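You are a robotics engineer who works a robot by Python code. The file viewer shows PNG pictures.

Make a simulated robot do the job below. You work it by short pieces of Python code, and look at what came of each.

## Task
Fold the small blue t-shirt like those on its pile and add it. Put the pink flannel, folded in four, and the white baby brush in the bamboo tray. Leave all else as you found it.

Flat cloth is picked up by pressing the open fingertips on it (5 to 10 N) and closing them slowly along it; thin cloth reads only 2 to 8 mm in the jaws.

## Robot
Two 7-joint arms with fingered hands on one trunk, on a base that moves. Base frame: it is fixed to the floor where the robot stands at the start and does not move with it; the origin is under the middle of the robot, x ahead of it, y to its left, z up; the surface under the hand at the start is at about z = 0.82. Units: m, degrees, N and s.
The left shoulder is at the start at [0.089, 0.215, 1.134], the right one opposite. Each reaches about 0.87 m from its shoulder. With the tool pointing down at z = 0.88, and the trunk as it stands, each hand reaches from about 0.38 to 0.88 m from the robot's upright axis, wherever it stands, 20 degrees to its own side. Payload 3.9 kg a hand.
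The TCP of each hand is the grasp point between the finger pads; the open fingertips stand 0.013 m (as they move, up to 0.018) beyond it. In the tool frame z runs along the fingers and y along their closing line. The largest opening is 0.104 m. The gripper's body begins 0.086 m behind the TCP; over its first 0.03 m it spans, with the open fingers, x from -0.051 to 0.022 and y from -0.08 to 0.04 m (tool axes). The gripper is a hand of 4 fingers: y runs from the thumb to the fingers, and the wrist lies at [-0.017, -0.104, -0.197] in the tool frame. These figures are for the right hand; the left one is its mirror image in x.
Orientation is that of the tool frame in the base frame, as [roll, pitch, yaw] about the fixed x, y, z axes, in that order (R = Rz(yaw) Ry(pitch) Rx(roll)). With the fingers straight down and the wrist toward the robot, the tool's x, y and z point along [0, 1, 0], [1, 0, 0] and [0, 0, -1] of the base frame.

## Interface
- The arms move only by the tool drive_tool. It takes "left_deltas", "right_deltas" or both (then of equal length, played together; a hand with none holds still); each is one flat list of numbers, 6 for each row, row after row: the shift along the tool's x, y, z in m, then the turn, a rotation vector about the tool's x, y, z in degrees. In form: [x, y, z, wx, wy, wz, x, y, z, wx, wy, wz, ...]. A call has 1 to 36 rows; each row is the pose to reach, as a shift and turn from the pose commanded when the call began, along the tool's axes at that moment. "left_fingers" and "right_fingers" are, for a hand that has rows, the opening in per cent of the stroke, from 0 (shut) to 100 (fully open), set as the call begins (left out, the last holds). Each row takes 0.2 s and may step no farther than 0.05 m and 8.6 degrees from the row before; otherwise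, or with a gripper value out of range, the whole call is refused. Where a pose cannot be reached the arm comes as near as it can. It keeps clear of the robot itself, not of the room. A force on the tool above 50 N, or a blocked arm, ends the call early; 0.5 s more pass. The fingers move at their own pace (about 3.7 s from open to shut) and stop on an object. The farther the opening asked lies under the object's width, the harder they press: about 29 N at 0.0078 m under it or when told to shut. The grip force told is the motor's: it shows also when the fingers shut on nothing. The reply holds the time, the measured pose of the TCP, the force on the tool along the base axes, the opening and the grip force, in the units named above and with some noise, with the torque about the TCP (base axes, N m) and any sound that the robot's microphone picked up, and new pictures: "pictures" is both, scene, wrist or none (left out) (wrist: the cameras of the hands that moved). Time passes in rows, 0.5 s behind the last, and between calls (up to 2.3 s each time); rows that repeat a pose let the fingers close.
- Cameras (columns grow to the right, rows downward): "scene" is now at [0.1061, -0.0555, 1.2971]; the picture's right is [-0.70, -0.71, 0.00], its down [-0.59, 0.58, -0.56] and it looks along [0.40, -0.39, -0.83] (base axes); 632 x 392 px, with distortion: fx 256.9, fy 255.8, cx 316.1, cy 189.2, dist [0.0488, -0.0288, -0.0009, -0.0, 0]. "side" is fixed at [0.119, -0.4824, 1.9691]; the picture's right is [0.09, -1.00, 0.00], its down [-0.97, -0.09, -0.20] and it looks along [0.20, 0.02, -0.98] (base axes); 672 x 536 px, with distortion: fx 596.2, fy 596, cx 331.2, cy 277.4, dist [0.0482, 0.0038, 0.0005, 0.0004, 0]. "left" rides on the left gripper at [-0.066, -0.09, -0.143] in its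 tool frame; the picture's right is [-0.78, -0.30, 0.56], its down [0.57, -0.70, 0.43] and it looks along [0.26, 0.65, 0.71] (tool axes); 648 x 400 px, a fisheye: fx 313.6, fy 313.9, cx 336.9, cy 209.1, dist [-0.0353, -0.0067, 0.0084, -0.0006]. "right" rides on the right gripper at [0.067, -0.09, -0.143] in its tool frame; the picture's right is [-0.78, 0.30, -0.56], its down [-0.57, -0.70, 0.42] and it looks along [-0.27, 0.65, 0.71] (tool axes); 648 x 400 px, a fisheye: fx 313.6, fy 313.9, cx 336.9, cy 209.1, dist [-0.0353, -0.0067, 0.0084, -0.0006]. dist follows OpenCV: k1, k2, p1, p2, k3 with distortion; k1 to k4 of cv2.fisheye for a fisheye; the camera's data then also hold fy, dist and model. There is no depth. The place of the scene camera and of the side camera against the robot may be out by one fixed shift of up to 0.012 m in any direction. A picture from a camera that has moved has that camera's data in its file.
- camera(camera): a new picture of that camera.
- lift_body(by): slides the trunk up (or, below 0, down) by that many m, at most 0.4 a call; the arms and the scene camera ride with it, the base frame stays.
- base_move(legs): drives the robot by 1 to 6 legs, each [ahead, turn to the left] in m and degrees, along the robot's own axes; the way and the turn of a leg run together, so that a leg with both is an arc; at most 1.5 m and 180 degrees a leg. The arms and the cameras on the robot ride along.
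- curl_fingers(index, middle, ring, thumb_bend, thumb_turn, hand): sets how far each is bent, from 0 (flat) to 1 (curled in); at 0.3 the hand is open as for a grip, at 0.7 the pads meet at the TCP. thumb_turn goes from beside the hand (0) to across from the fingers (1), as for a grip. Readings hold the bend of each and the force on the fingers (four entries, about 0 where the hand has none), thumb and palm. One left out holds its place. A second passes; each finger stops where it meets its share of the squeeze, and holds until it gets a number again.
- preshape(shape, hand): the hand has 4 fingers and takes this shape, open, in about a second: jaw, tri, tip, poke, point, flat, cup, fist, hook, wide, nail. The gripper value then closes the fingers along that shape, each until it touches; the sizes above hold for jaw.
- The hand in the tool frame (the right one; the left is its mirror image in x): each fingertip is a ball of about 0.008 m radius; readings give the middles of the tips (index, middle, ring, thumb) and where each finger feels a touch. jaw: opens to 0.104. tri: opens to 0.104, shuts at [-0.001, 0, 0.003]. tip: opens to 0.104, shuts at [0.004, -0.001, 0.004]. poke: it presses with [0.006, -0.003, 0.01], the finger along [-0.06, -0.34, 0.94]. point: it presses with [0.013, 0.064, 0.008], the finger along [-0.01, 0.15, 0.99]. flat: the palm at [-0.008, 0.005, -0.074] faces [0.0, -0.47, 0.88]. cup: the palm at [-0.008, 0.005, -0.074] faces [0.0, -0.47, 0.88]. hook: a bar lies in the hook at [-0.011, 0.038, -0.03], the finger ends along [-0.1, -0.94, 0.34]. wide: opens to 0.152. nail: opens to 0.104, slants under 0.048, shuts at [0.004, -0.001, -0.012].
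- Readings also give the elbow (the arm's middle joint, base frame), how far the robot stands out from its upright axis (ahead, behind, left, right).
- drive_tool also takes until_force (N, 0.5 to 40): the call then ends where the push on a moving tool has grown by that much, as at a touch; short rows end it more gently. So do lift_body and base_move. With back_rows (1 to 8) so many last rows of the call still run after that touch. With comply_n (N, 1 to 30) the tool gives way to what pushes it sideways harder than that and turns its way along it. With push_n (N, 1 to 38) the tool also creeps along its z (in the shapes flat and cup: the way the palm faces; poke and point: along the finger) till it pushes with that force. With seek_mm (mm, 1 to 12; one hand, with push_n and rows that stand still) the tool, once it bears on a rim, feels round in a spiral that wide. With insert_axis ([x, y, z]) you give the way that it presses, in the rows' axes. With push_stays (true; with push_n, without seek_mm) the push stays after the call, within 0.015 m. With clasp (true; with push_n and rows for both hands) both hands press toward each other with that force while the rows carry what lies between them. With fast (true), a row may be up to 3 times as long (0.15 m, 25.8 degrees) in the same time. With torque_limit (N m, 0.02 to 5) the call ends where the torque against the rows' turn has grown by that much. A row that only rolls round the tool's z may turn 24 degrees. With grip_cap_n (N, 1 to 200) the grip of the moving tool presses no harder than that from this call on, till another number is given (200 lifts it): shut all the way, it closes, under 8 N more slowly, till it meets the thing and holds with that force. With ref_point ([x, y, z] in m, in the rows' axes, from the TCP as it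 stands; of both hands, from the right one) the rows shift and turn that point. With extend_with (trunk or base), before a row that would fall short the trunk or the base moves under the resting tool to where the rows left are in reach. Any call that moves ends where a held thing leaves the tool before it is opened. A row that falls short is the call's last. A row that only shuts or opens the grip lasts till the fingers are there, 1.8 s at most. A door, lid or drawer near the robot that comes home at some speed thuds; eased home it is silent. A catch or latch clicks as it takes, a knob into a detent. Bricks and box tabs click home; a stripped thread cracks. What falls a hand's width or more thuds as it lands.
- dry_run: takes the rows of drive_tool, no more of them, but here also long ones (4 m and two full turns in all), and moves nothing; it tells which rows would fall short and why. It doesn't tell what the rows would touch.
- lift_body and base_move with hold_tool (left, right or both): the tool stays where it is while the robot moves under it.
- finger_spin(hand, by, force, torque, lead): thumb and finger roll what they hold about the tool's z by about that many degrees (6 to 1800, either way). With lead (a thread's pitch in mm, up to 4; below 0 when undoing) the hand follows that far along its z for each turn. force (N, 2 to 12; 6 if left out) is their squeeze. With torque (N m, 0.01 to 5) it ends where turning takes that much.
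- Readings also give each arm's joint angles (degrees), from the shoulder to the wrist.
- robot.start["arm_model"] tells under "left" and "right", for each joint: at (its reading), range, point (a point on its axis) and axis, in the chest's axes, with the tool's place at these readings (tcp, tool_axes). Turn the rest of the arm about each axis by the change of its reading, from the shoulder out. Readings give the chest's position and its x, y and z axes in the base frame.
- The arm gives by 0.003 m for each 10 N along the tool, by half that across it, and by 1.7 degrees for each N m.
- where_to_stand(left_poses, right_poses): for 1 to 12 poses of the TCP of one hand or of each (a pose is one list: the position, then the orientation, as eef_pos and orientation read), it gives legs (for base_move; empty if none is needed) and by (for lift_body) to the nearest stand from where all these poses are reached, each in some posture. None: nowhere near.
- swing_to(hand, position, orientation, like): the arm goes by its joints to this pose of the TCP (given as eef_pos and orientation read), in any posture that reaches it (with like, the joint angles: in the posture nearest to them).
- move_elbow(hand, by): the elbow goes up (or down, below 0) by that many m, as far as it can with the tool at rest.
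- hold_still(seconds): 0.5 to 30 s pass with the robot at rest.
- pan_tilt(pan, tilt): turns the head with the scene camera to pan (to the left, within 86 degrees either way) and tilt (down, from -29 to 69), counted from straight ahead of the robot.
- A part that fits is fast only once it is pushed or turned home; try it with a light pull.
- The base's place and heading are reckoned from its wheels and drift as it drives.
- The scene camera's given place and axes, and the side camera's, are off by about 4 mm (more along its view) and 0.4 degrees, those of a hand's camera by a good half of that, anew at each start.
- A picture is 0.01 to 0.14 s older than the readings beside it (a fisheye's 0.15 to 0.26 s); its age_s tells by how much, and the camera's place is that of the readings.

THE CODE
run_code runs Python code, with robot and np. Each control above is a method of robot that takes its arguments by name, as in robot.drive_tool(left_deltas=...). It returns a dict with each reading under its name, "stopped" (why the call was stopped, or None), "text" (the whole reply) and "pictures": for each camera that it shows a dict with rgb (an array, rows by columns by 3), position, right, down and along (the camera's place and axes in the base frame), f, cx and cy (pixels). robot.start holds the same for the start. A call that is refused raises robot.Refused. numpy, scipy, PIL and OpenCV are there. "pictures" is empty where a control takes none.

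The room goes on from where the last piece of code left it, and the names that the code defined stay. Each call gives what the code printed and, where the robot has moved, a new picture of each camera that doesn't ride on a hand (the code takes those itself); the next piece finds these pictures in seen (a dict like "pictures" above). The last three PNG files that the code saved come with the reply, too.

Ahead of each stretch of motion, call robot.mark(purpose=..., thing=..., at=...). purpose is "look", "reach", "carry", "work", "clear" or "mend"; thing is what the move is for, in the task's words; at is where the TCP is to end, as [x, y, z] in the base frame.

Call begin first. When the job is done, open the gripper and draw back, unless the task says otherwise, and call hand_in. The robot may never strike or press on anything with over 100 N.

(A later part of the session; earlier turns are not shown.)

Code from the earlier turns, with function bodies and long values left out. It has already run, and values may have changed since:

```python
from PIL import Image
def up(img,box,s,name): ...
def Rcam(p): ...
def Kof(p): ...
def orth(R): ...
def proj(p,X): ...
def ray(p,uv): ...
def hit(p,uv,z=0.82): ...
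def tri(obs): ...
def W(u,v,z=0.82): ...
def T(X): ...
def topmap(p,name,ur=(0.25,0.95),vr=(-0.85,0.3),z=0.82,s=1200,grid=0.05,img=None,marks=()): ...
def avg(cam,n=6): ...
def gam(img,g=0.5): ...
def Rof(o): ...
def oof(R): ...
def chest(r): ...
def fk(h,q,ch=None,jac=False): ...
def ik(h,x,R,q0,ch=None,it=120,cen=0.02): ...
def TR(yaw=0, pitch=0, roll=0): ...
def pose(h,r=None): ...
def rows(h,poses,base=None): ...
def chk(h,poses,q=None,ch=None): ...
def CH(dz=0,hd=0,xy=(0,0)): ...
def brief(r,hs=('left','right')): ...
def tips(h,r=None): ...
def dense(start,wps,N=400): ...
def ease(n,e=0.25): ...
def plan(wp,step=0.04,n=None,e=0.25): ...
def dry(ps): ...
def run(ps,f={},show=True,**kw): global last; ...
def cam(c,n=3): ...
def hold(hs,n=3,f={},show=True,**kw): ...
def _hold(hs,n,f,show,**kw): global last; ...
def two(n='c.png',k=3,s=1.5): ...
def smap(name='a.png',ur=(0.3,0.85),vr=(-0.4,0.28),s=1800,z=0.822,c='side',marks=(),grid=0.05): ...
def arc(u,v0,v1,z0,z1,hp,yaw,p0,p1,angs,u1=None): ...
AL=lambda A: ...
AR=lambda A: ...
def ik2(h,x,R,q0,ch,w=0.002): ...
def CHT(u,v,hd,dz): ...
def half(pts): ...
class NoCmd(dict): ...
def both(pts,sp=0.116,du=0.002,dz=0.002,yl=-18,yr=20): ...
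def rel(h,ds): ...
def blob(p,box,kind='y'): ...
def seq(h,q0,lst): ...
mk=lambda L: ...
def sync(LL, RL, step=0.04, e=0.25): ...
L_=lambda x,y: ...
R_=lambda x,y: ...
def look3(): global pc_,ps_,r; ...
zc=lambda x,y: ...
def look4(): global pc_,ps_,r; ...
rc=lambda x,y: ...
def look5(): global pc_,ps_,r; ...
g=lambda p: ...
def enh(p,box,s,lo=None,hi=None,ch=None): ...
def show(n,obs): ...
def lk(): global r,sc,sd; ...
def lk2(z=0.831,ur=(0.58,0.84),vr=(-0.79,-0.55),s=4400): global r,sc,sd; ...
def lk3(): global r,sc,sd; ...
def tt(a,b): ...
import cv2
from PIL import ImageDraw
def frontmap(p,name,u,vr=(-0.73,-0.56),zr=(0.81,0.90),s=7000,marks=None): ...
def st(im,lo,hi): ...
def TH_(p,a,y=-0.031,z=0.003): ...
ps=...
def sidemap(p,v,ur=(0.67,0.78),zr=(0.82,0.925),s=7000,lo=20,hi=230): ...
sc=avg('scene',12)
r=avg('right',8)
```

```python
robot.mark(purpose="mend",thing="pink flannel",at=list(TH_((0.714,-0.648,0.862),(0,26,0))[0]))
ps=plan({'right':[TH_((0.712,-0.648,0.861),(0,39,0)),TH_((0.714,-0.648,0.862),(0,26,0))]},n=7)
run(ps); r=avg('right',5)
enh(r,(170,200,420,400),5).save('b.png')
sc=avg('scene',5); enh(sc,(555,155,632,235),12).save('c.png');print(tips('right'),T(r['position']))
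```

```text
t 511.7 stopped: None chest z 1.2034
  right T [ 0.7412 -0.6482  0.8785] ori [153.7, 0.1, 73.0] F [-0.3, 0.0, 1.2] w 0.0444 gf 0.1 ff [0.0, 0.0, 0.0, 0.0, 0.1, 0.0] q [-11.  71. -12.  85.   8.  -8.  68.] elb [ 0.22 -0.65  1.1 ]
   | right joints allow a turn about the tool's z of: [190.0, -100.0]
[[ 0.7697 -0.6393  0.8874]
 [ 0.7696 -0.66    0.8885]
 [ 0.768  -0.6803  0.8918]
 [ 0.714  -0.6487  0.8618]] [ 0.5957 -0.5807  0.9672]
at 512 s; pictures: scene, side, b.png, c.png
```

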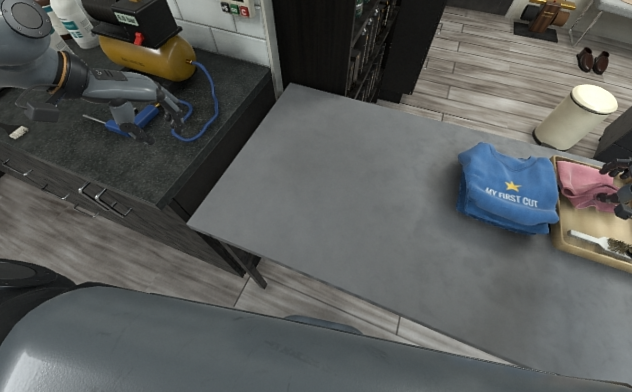

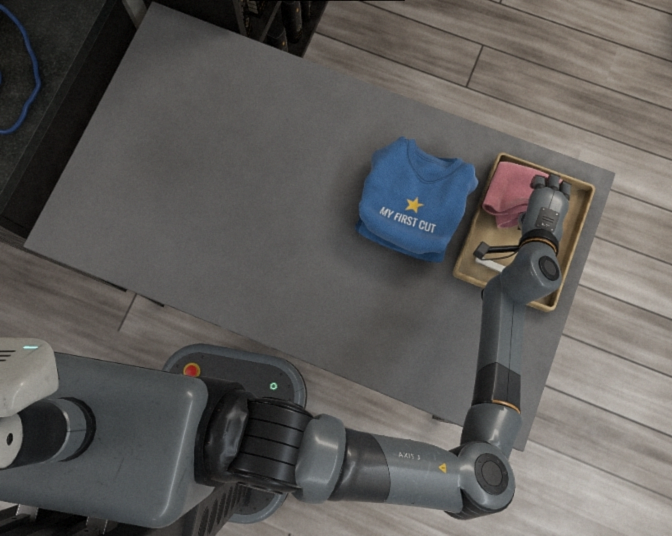

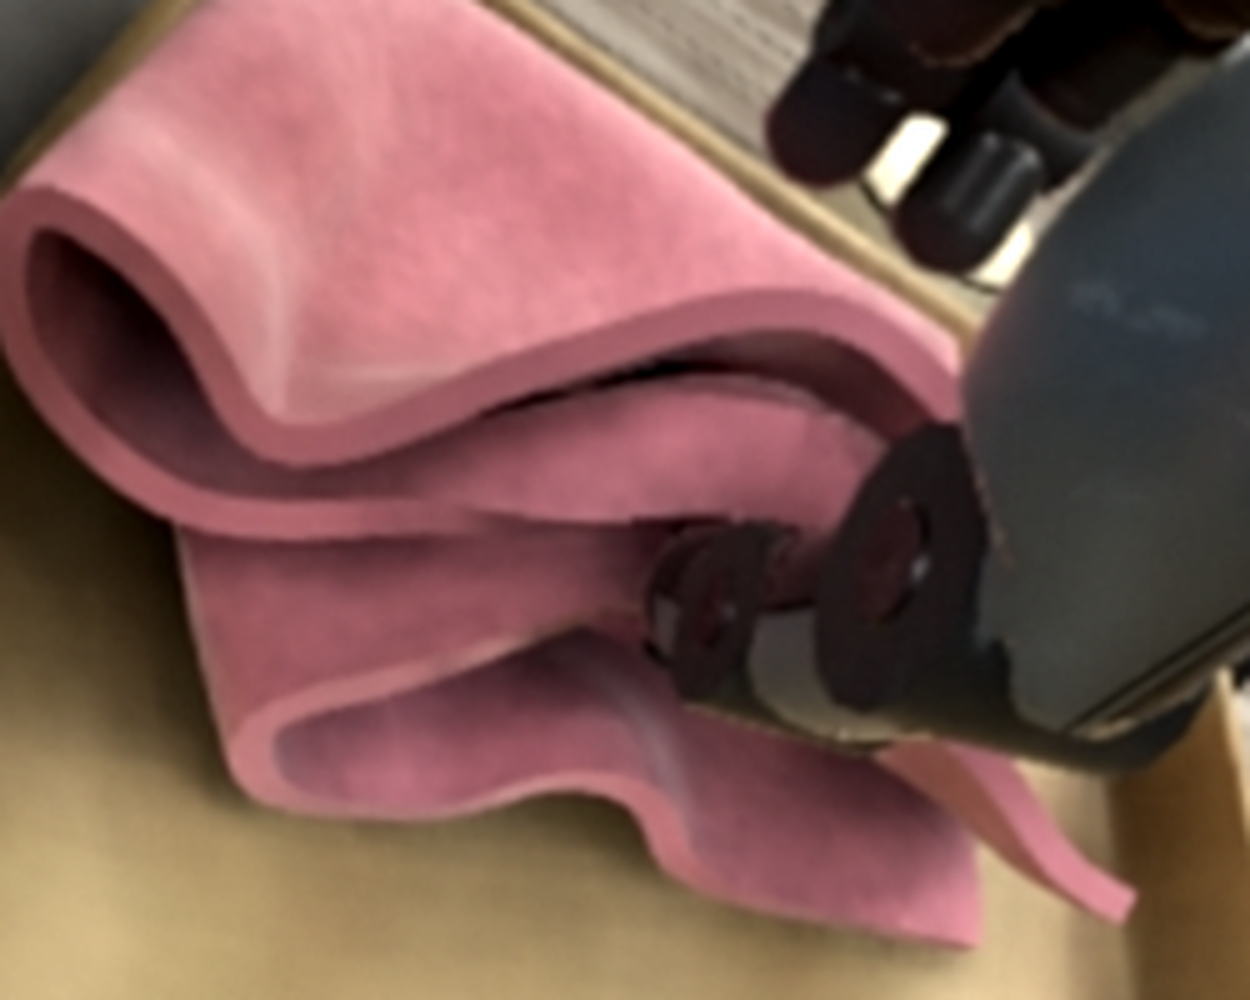

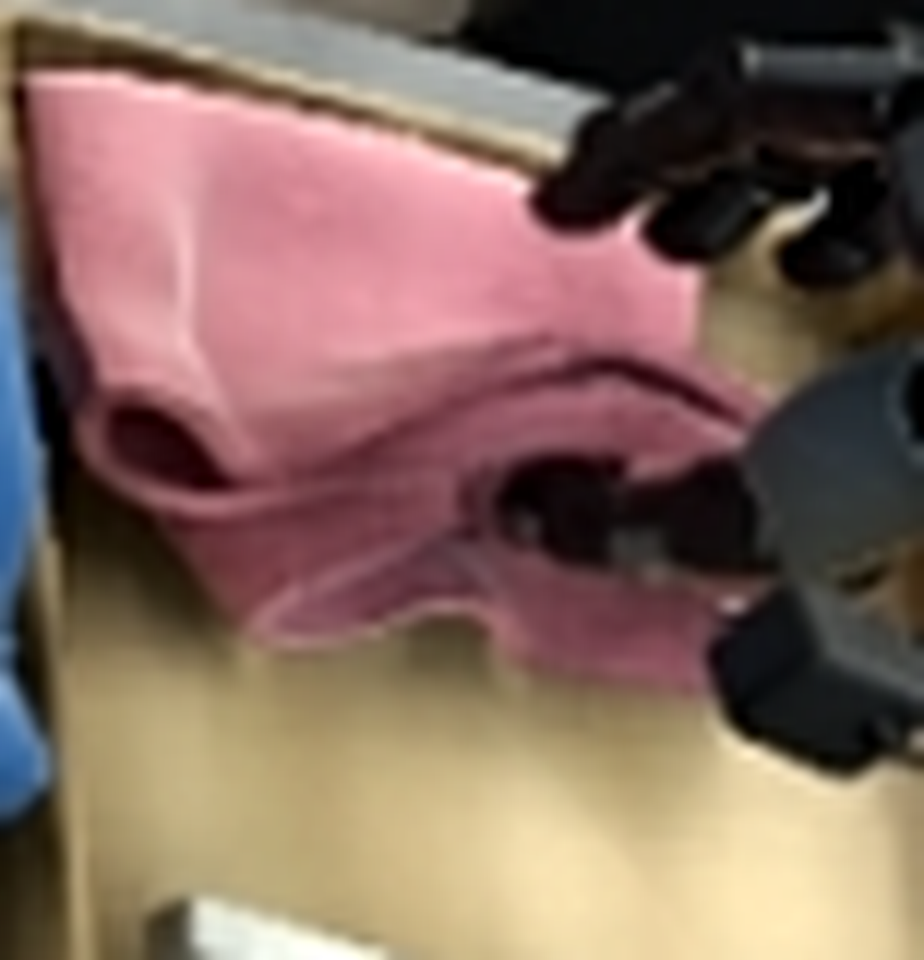

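```python
robot.mark(purpose="mend",thing="pink flannel",at=list(TH_((0.715,-0.649,0.877),(0,22,0))[0]))
ps=plan({'right':[TH_((0.715,-0.649,0.877),(0,22,0))]},n=4)
run(ps); r=avg('right',5)
enh(r,(170,200,420,400),5).save('b.png')
sc=avg('scene',5); enh(sc,(555,155,632,235),12).save('c.png');print(tips('right'),T(r['position']))
```

```text
t 513.0 stopped: None chest z 1.2034
  right T [ 0.7419 -0.6491  0.8916] ori [158.2, 0.2, 73.6] F [0.0, 0.0, 1.1] w 0.0444 gf 0.1 ff [0.0, 0.1, 0.0, 0.0, 0.0, 0.0] q [ -8.  82. -20.  87.  16.  -8.  70.] elb [ 0.24 -0.66  1.15]
   | right joints allow a turn about the tool's z of: [180.0, -90.0]
[[ 0.7709 -0.6398  0.8982]
 [ 0.7711 -0.6605  0.8993]
 [ 0.77   -0.6808  0.9028]
 [ 0.7135 -0.6499  0.8771]] [ 0.6035 -0.5828  0.9911]
at 513 s; pictures: scene, side, b.png, c.png
```

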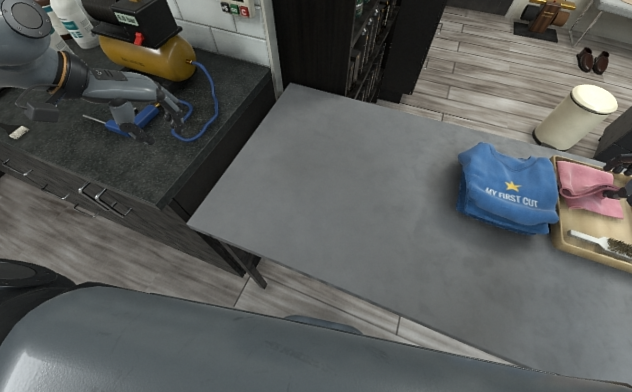

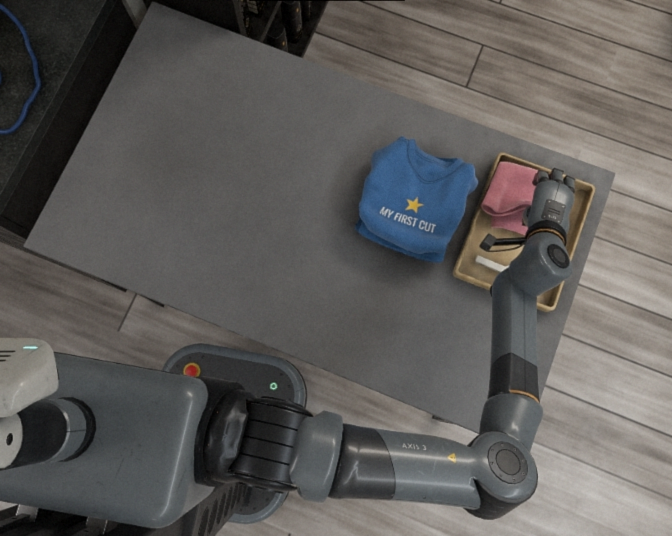

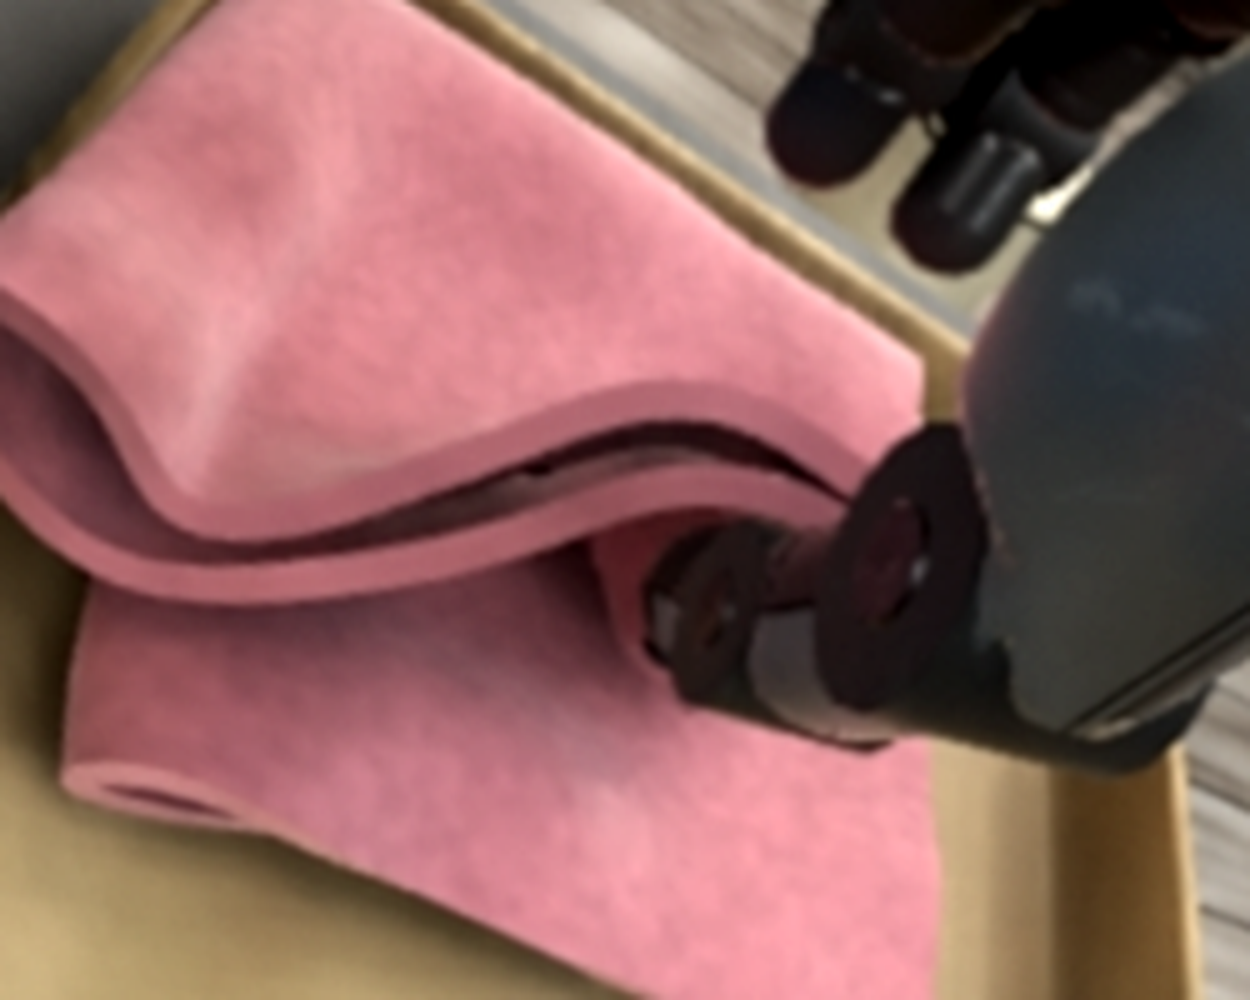

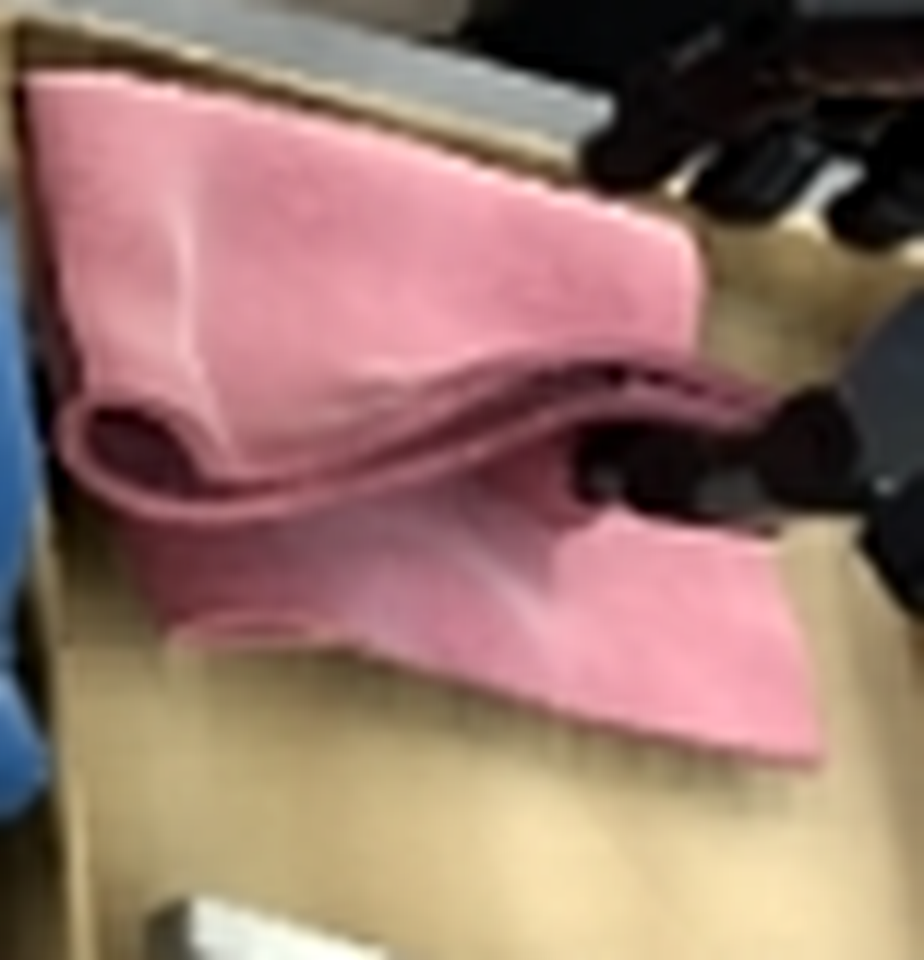

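```python
robot.mark(purpose="mend",thing="pink flannel",at=list(W(0.731,-0.650,0.884)))
rowsl=[]
for k in range(1,9):
    f=k/8
    rowsl.append(TH_((0.715+0.009*f,-0.650,0.877+0.001*f),(0,22-4*f,0),y=-0.031+0.022*f))
rowsl+= [rowsl[-1]]*2
run({'right':rowsl},{'right':0}); r=avg('right',5)
enh(r,(170,200,420,400),5).save('b.png')
sc=avg('scene',5); enh(sc,(555,155,632,235),12).save('c.png');print(tips('right'),T(r['position']))
```

```text
t 515.6 stopped: None chest z 1.2034
  right T [ 0.7321 -0.6505  0.8843] ori [161.8, 0.0, 73.2] F [0.1, 0.0, 0.5] w 0.0 gf 29.4 ff [0.1, 0.0, 0.0, 0.0, 0.0, 0.1] q [ -6.  86. -26.  88.  21.  -9.  72.] elb [ 0.25 -0.67  1.17]
   | left_mean force: [0.62, -0.07, 0.1]
   | right_mean force: [-0.1, -0.08, 0.67]
   | right joints allow a turn about the tool's z of: [180.0, -90.0]
[[ 0.7381 -0.6437  0.8821]
 [ 0.7369 -0.6616  0.8807]
 [ 0.7312 -0.6798  0.8839]
 [ 0.7199 -0.6508  0.8758]] [ 0.6005 -0.583   0.9923]
at 516 s; pictures: scene, side, b.png, c.png
```

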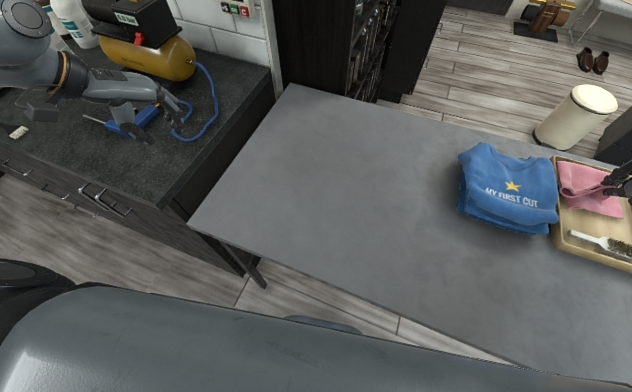

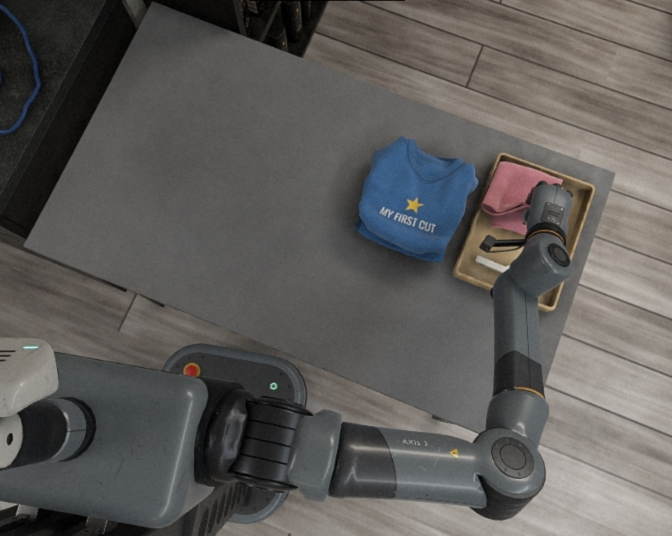

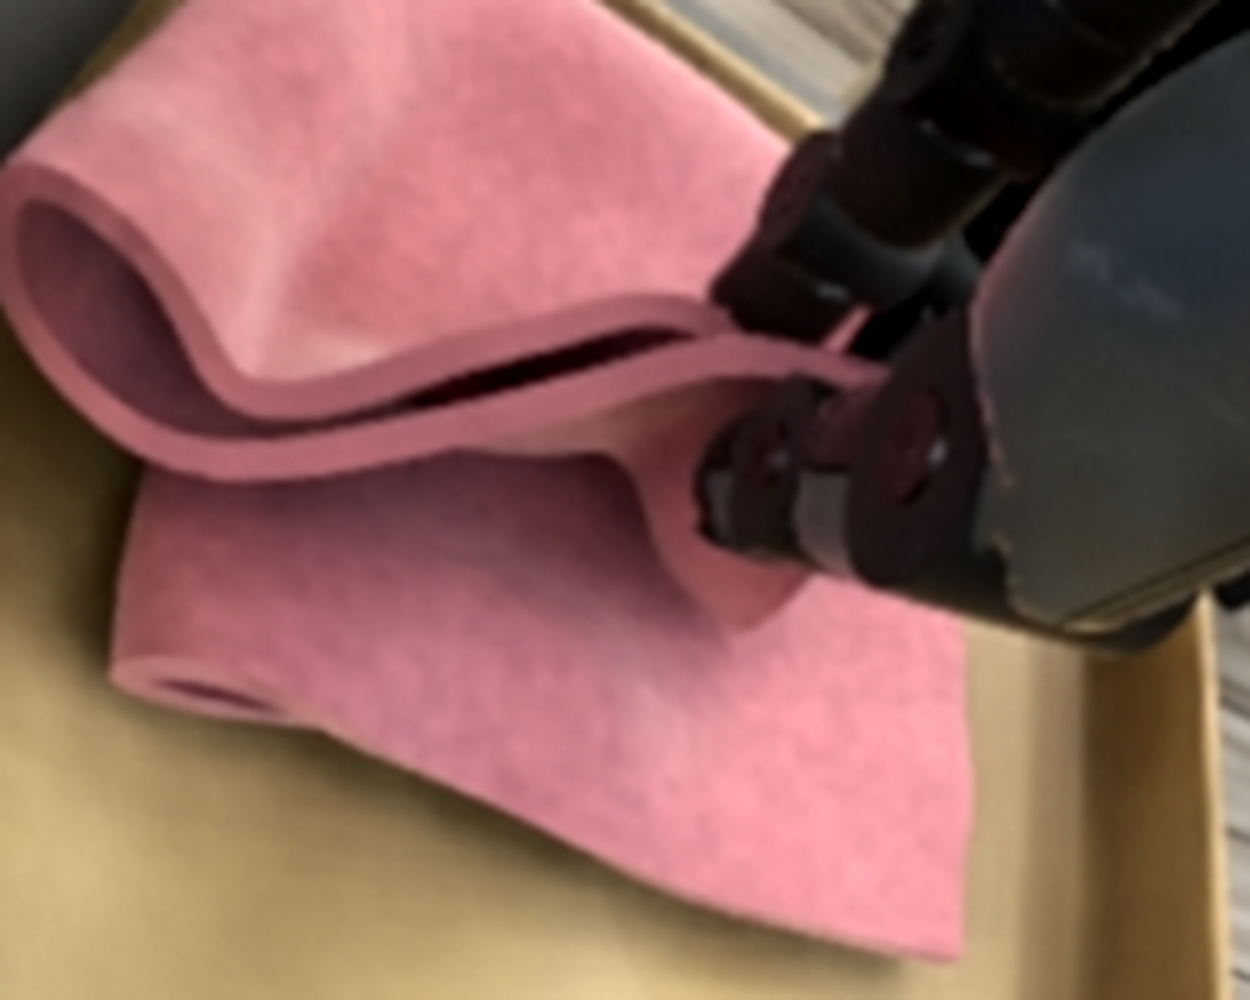

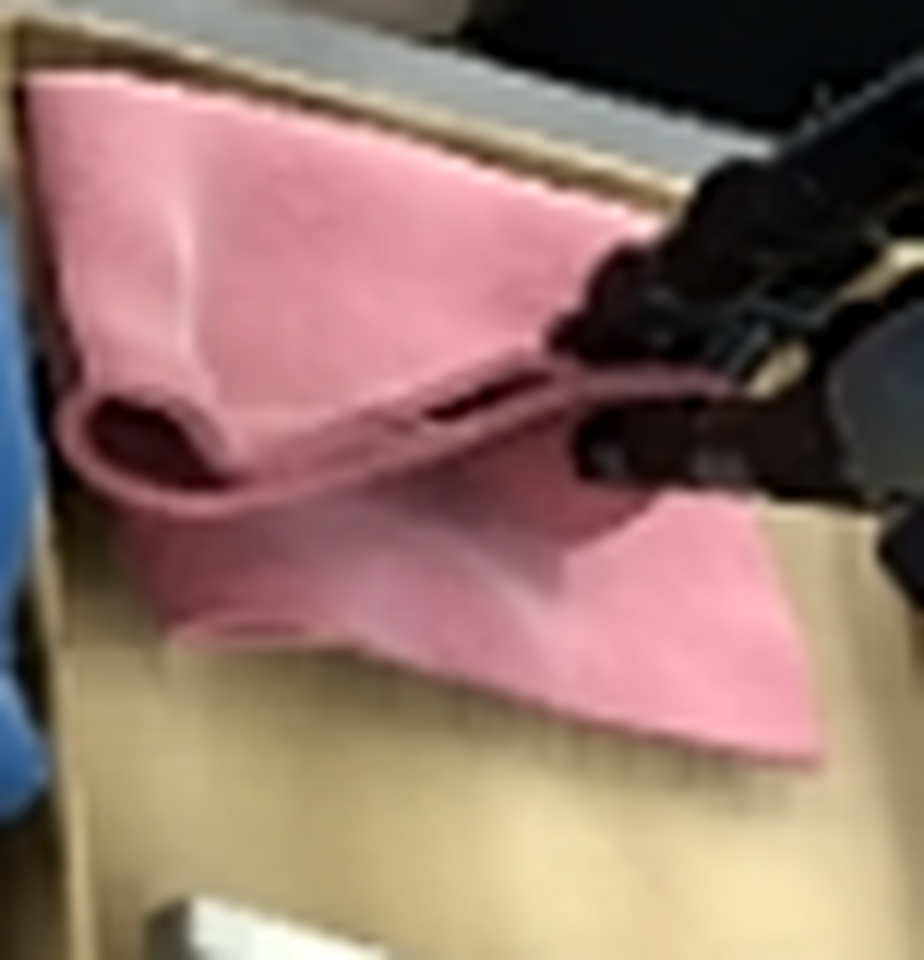

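```python
print(T(hit(r,(362,391),0.832)[0]).round(4),T(hit(r,(192.4,335),0.833)[0]).round(4),T(hit(r,(364,358),0.833)[0]).round(4),T(hit(r,(199,293),0.834)[0]).round(4))
robot.mark(purpose="work",thing="pink flannel",at=list(TH_((0.692,-0.684,0.858),(8,32,0),y=-0.009)[0]))
ps=plan({'right':[TH_((0.707,-0.672,0.873),(4,25,0),y=-0.009),TH_((0.692,-0.684,0.858),(8,32,0),y=-0.009)]},n=8)
if dry(ps):
    run(ps); r=avg('right',5)
    enh(r,(130,160,420,400),4).save('a.png')
    sd=avg('side',4);topmap(sd,'b.png',ur=(0.56,0.86),vr=(-0.78,-0.52),s=3600,z=0.833,img=gam(sd['rgb'],0.8),grid=0.02)
    sc=avg('scene',5); enh(sc,(550,150,632,235),12).save('c.png');print(tips('right'),T(r['position']))
```

```text
[ 0.6949 -0.7214  0.832 ] [ 0.6771 -0.6     0.833 ] [ 0.723  -0.7202  0.833 ] [ 0.7033 -0.5924  0.834 ]
dry: every row is in reach
t 517.8 stopped: None chest z 1.2034
  right T [ 0.6973 -0.6832  0.8649] ori [148.4, -0.2, 81.3] F [-0.1, 0.1, 1.1] w 0.0 gf 29.5 ff [0.1, 0.0, 0.1, 0.1, 0.1, 0.1] q [-20.  67.  -5.  80.   9.  12.  58.] elb [ 0.19 -0.65  1.09]
   | right joints allow a turn about the tool's z of: [220.0, -290.0]
[[ 0.7027 -0.6756  0.8641]
 [ 0.706  -0.6933  0.8629]
 [ 0.7007 -0.7123  0.8642]
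 [ 0.6898 -0.6857  0.8559]] [ 0.5365 -0.6381  0.9399]
at 518 s; pictures: scene, side, a.png, b.png, c.png
```

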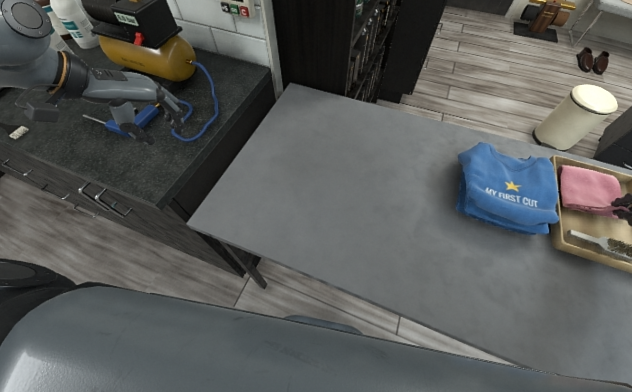

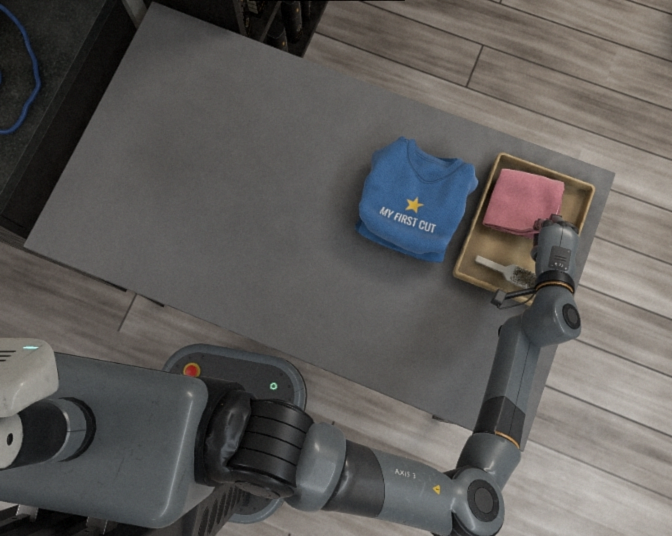

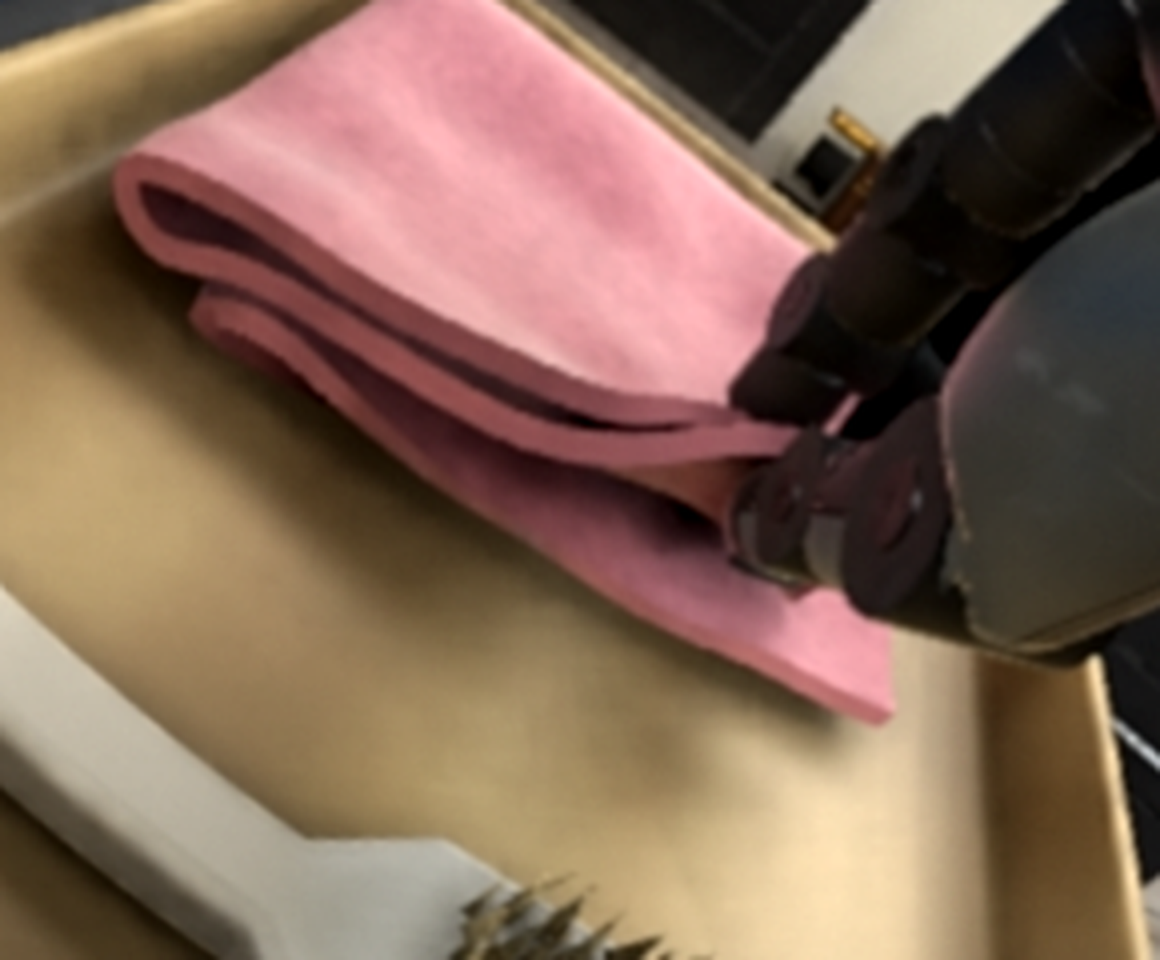

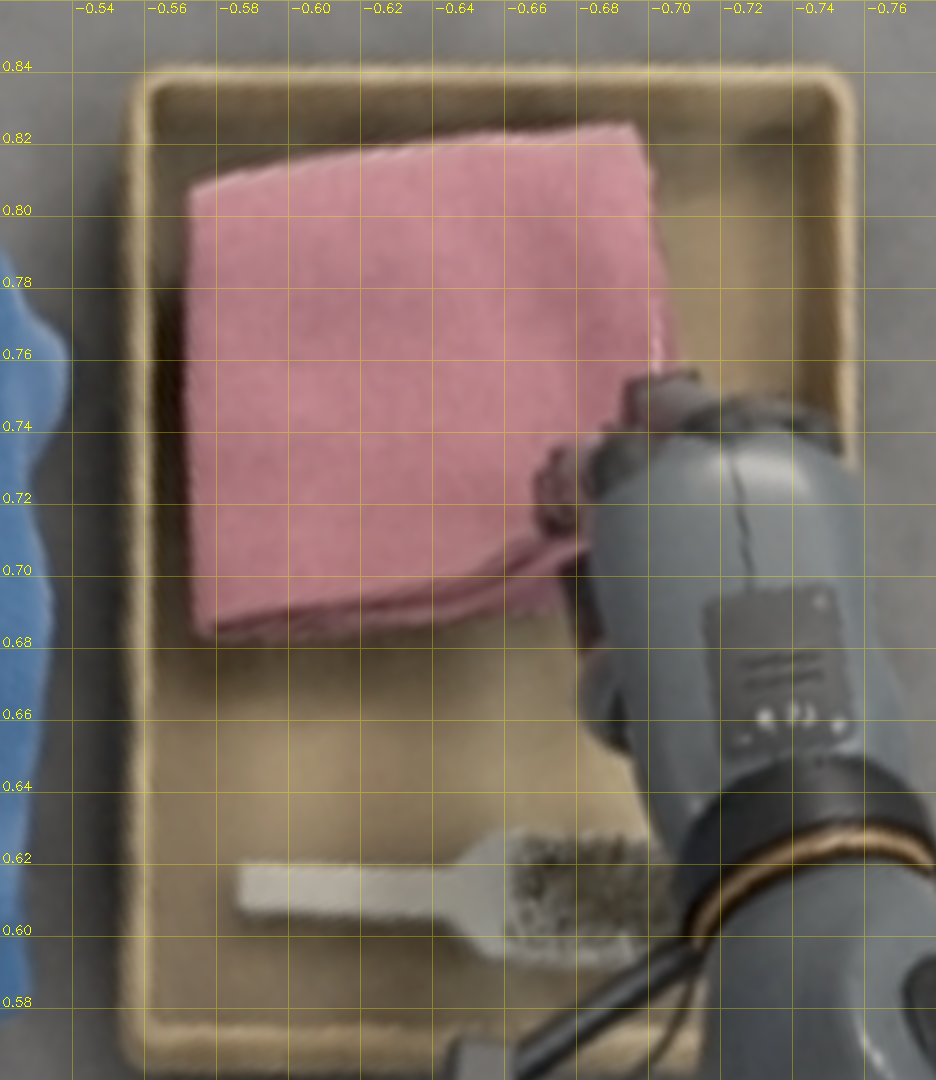

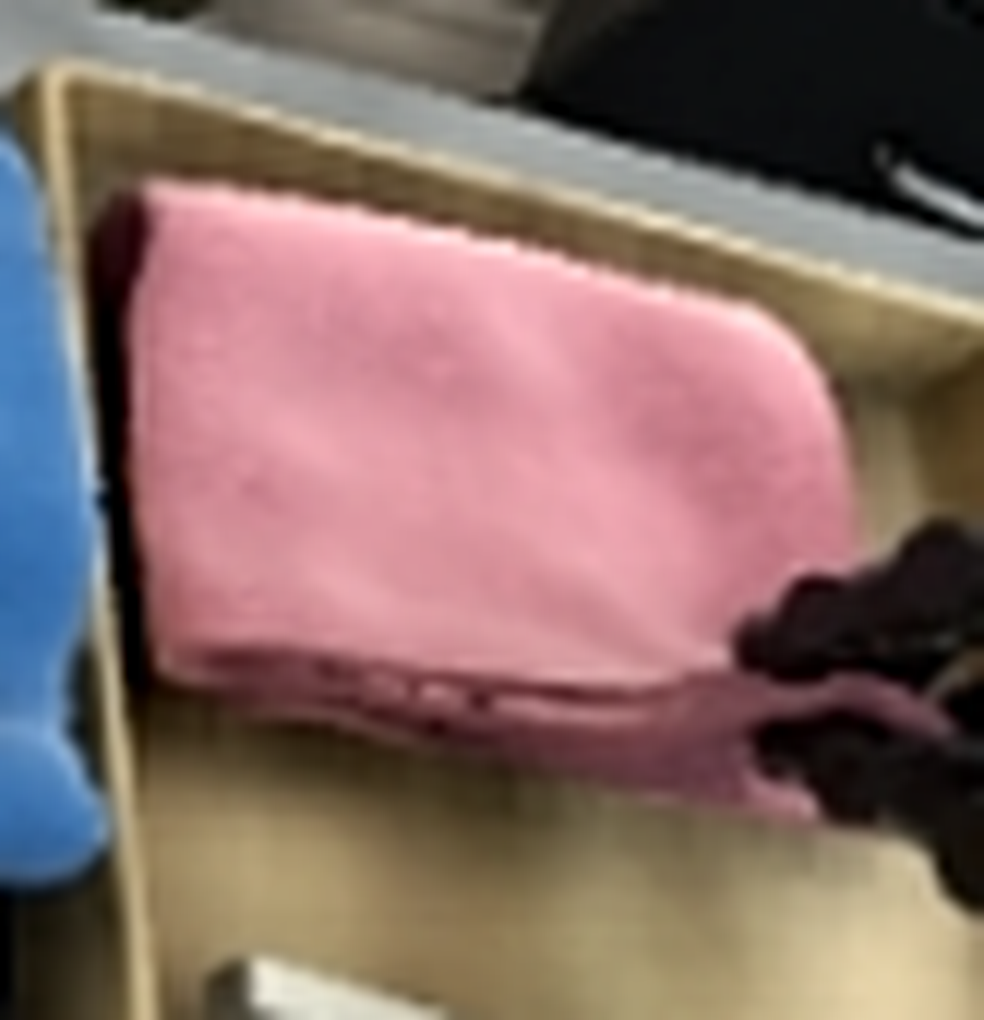

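```python
robot.mark(purpose="work",thing="pink flannel",at=list(TH_((0.699,-0.698,0.851),(9,32,0),y=-0.009)[0]))
ps=plan({'right':[TH_((0.697,-0.694,0.856),(9,32,0),y=-0.009),TH_((0.699,-0.698,0.851),(9,32,0),y=-0.009)]},n=4)
run(ps); r=avg('right',5)
enh(r,(130,160,420,400),4).save('a.png')
sd=avg('side',4);topmap(sd,'b.png',ur=(0.56,0.86),vr=(-0.78,-0.52),s=3600,z=0.833,img=gam(sd['rgb'],0.8),grid=0.02)
sc=avg('scene',5); enh(sc,(550,150,632,235),12).save('c.png');print(tips('right'),T(r['position']))
```

```text
t 518.8 stopped: None chest z 1.2035
  right T [ 0.7055 -0.6965  0.8591] ori [147.8, 0.2, 82.3] F [-0.3, 0.7, 1.4] w 0.0 gf 29.2 ff [0.0, 0.1, 0.0, 0.0, 0.0, 0.1] q [-16.  67.  -8.  73.   6.  16.  61.] elb [ 0.2  -0.65  1.09]
   | right joints allow a turn about the tool's z of: [220.0, -70.0]
[[ 0.7107 -0.6888  0.8584]
 [ 0.7144 -0.7065  0.8573]
 [ 0.7094 -0.7256  0.8586]
 [ 0.6981 -0.6992  0.85  ]] [ 0.543  -0.6537  0.932 ]
at 519 s; pictures: scene, side, a.png, b.png, c.png
```

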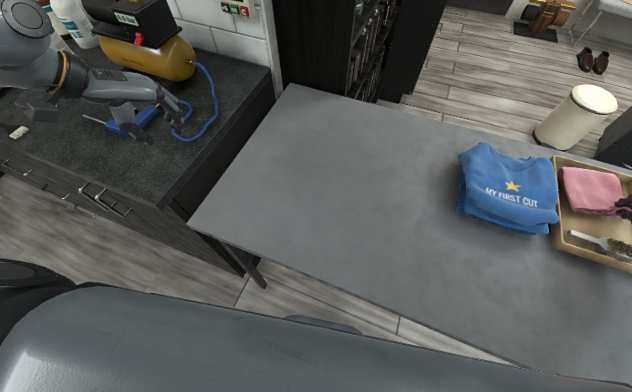

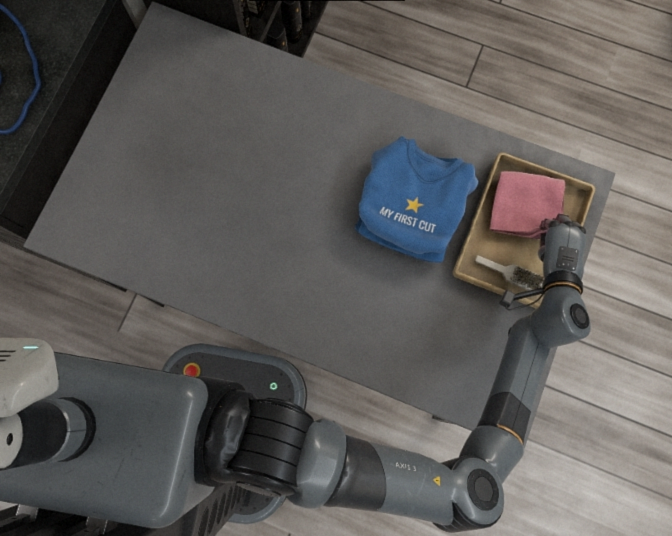

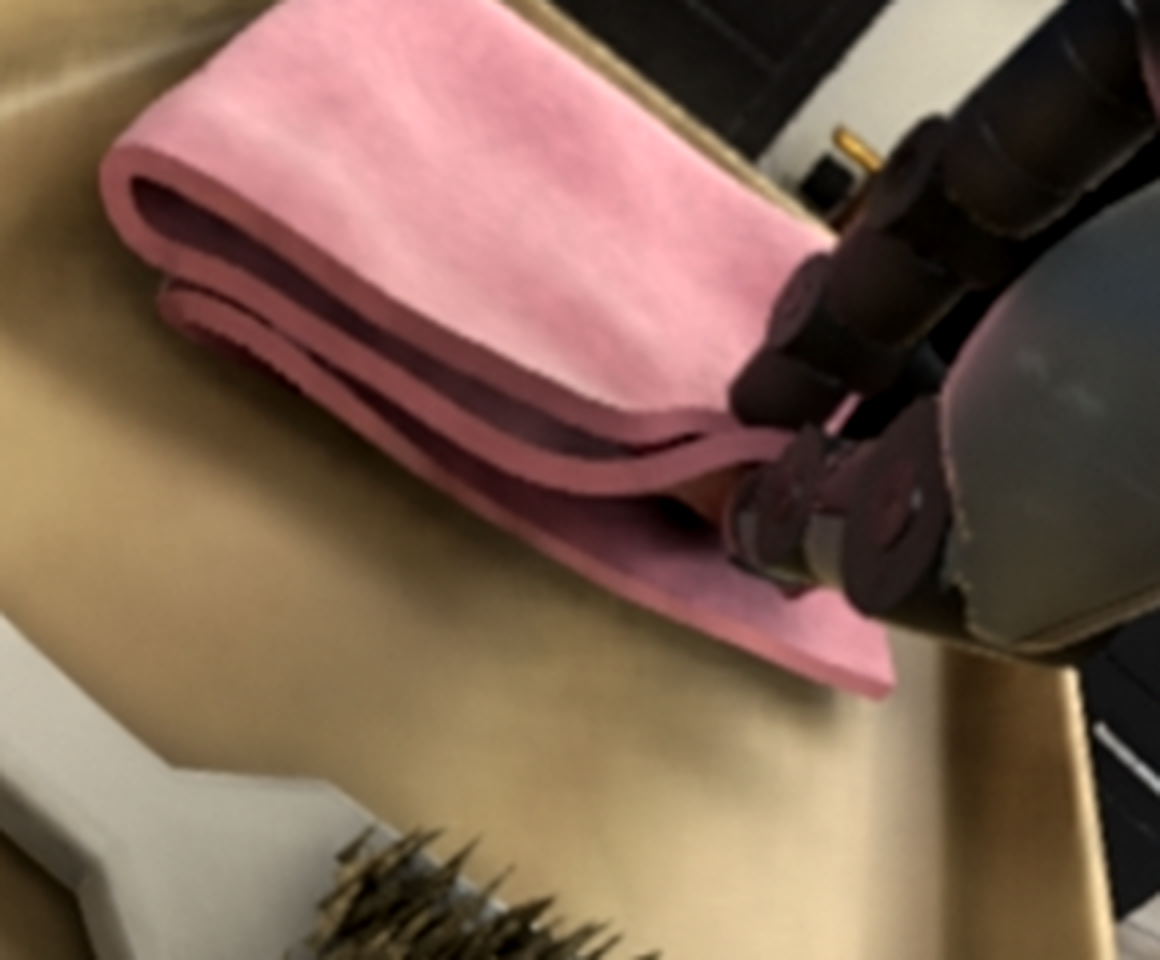

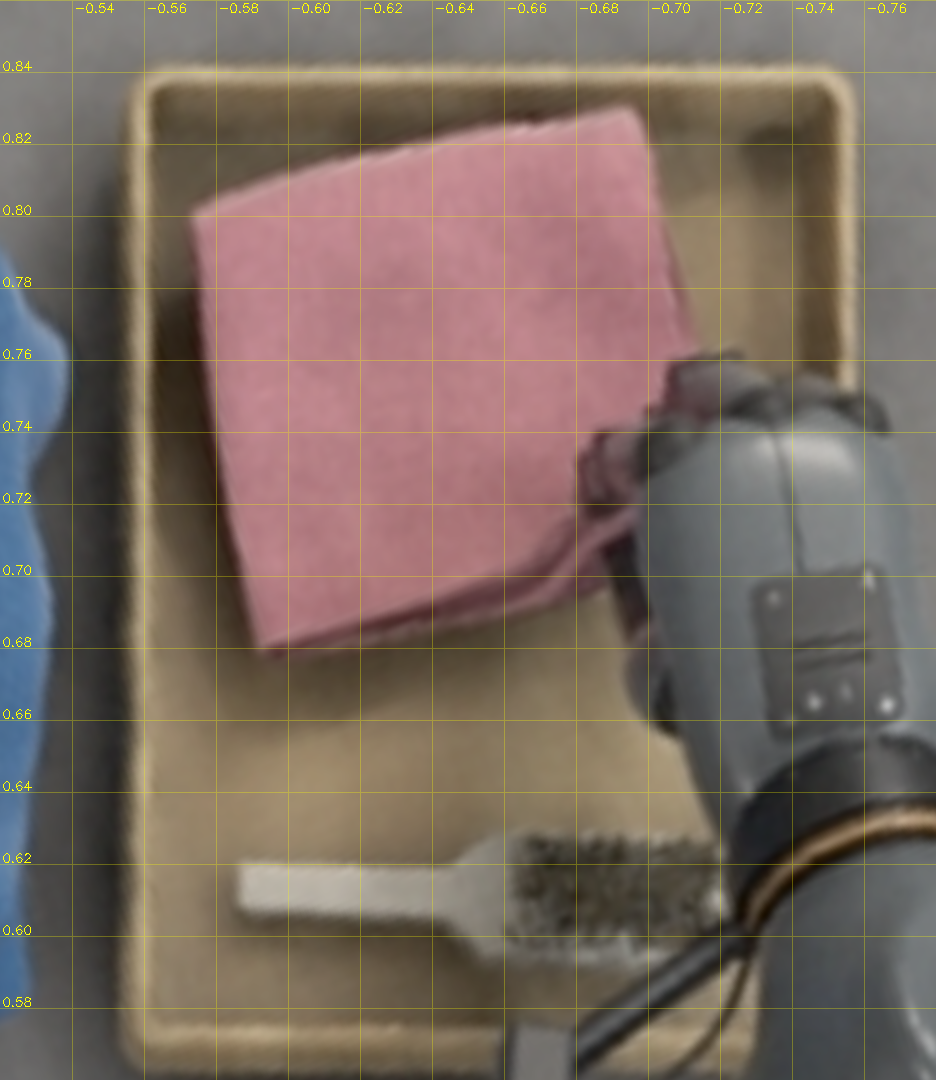

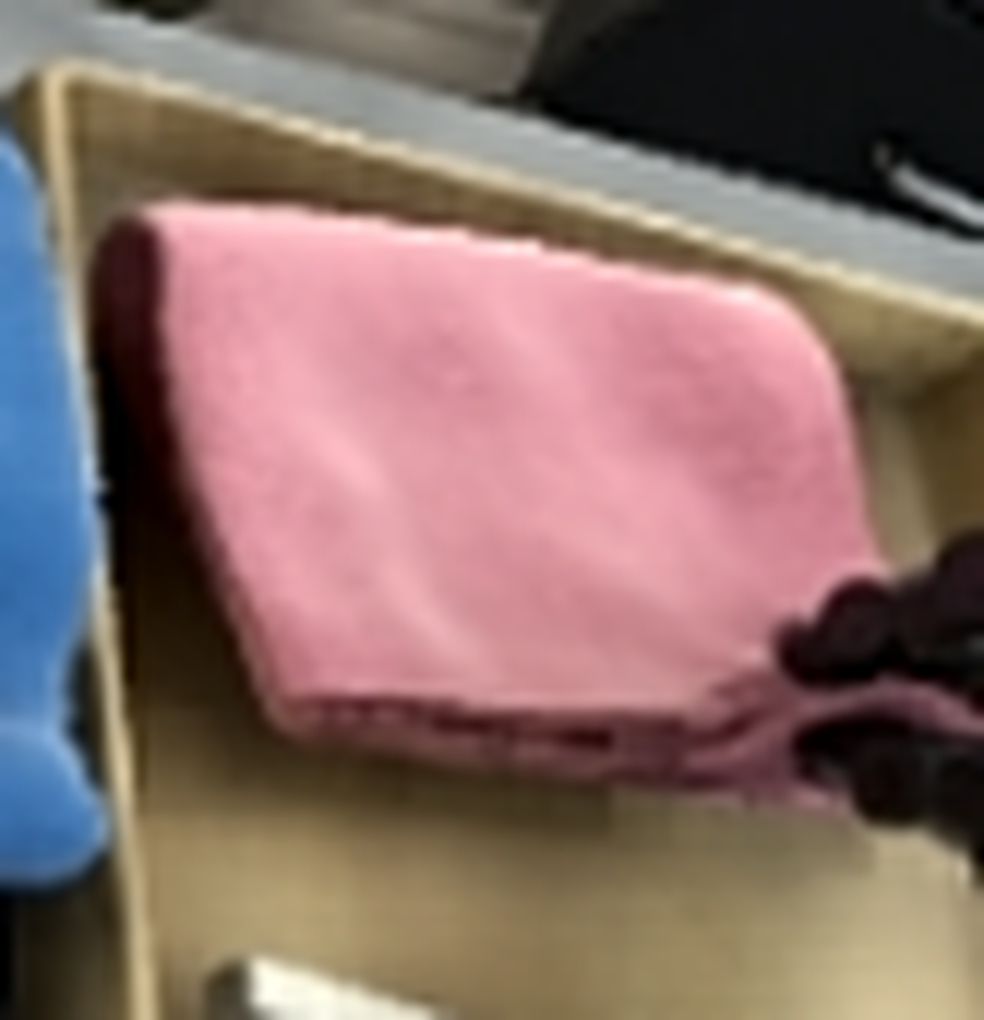

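```python
print('lower tube',T(hit(r,(169.5,237.5),0.832)[0]).round(4),'lower open',T(hit(r,(352.5,332.5),0.831)[0]).round(4))
sd2=dict(sd);sd2['position']=sd['position']+W(-0.004,-0.005,0)
px=proj(sd,W(0.679,-0.592,0.833))[0]
X,e=tri([(r,(155.5,203.8)),(sd2,px)]);print('flap tube',T(X).round(4),e)
frontmap(r,'a.png',0.685,vr=(-0.75,-0.57),zr=(0.815,0.89),s=6500)
```

```text
lower tube [ 0.6674 -0.614   0.832 ] lower open [ 0.7049 -0.7337  0.831 ]
flap tube [ 0.673  -0.5961  0.8379] [0.0002, 0.0002]
at 519 s; pictures: a.png
```

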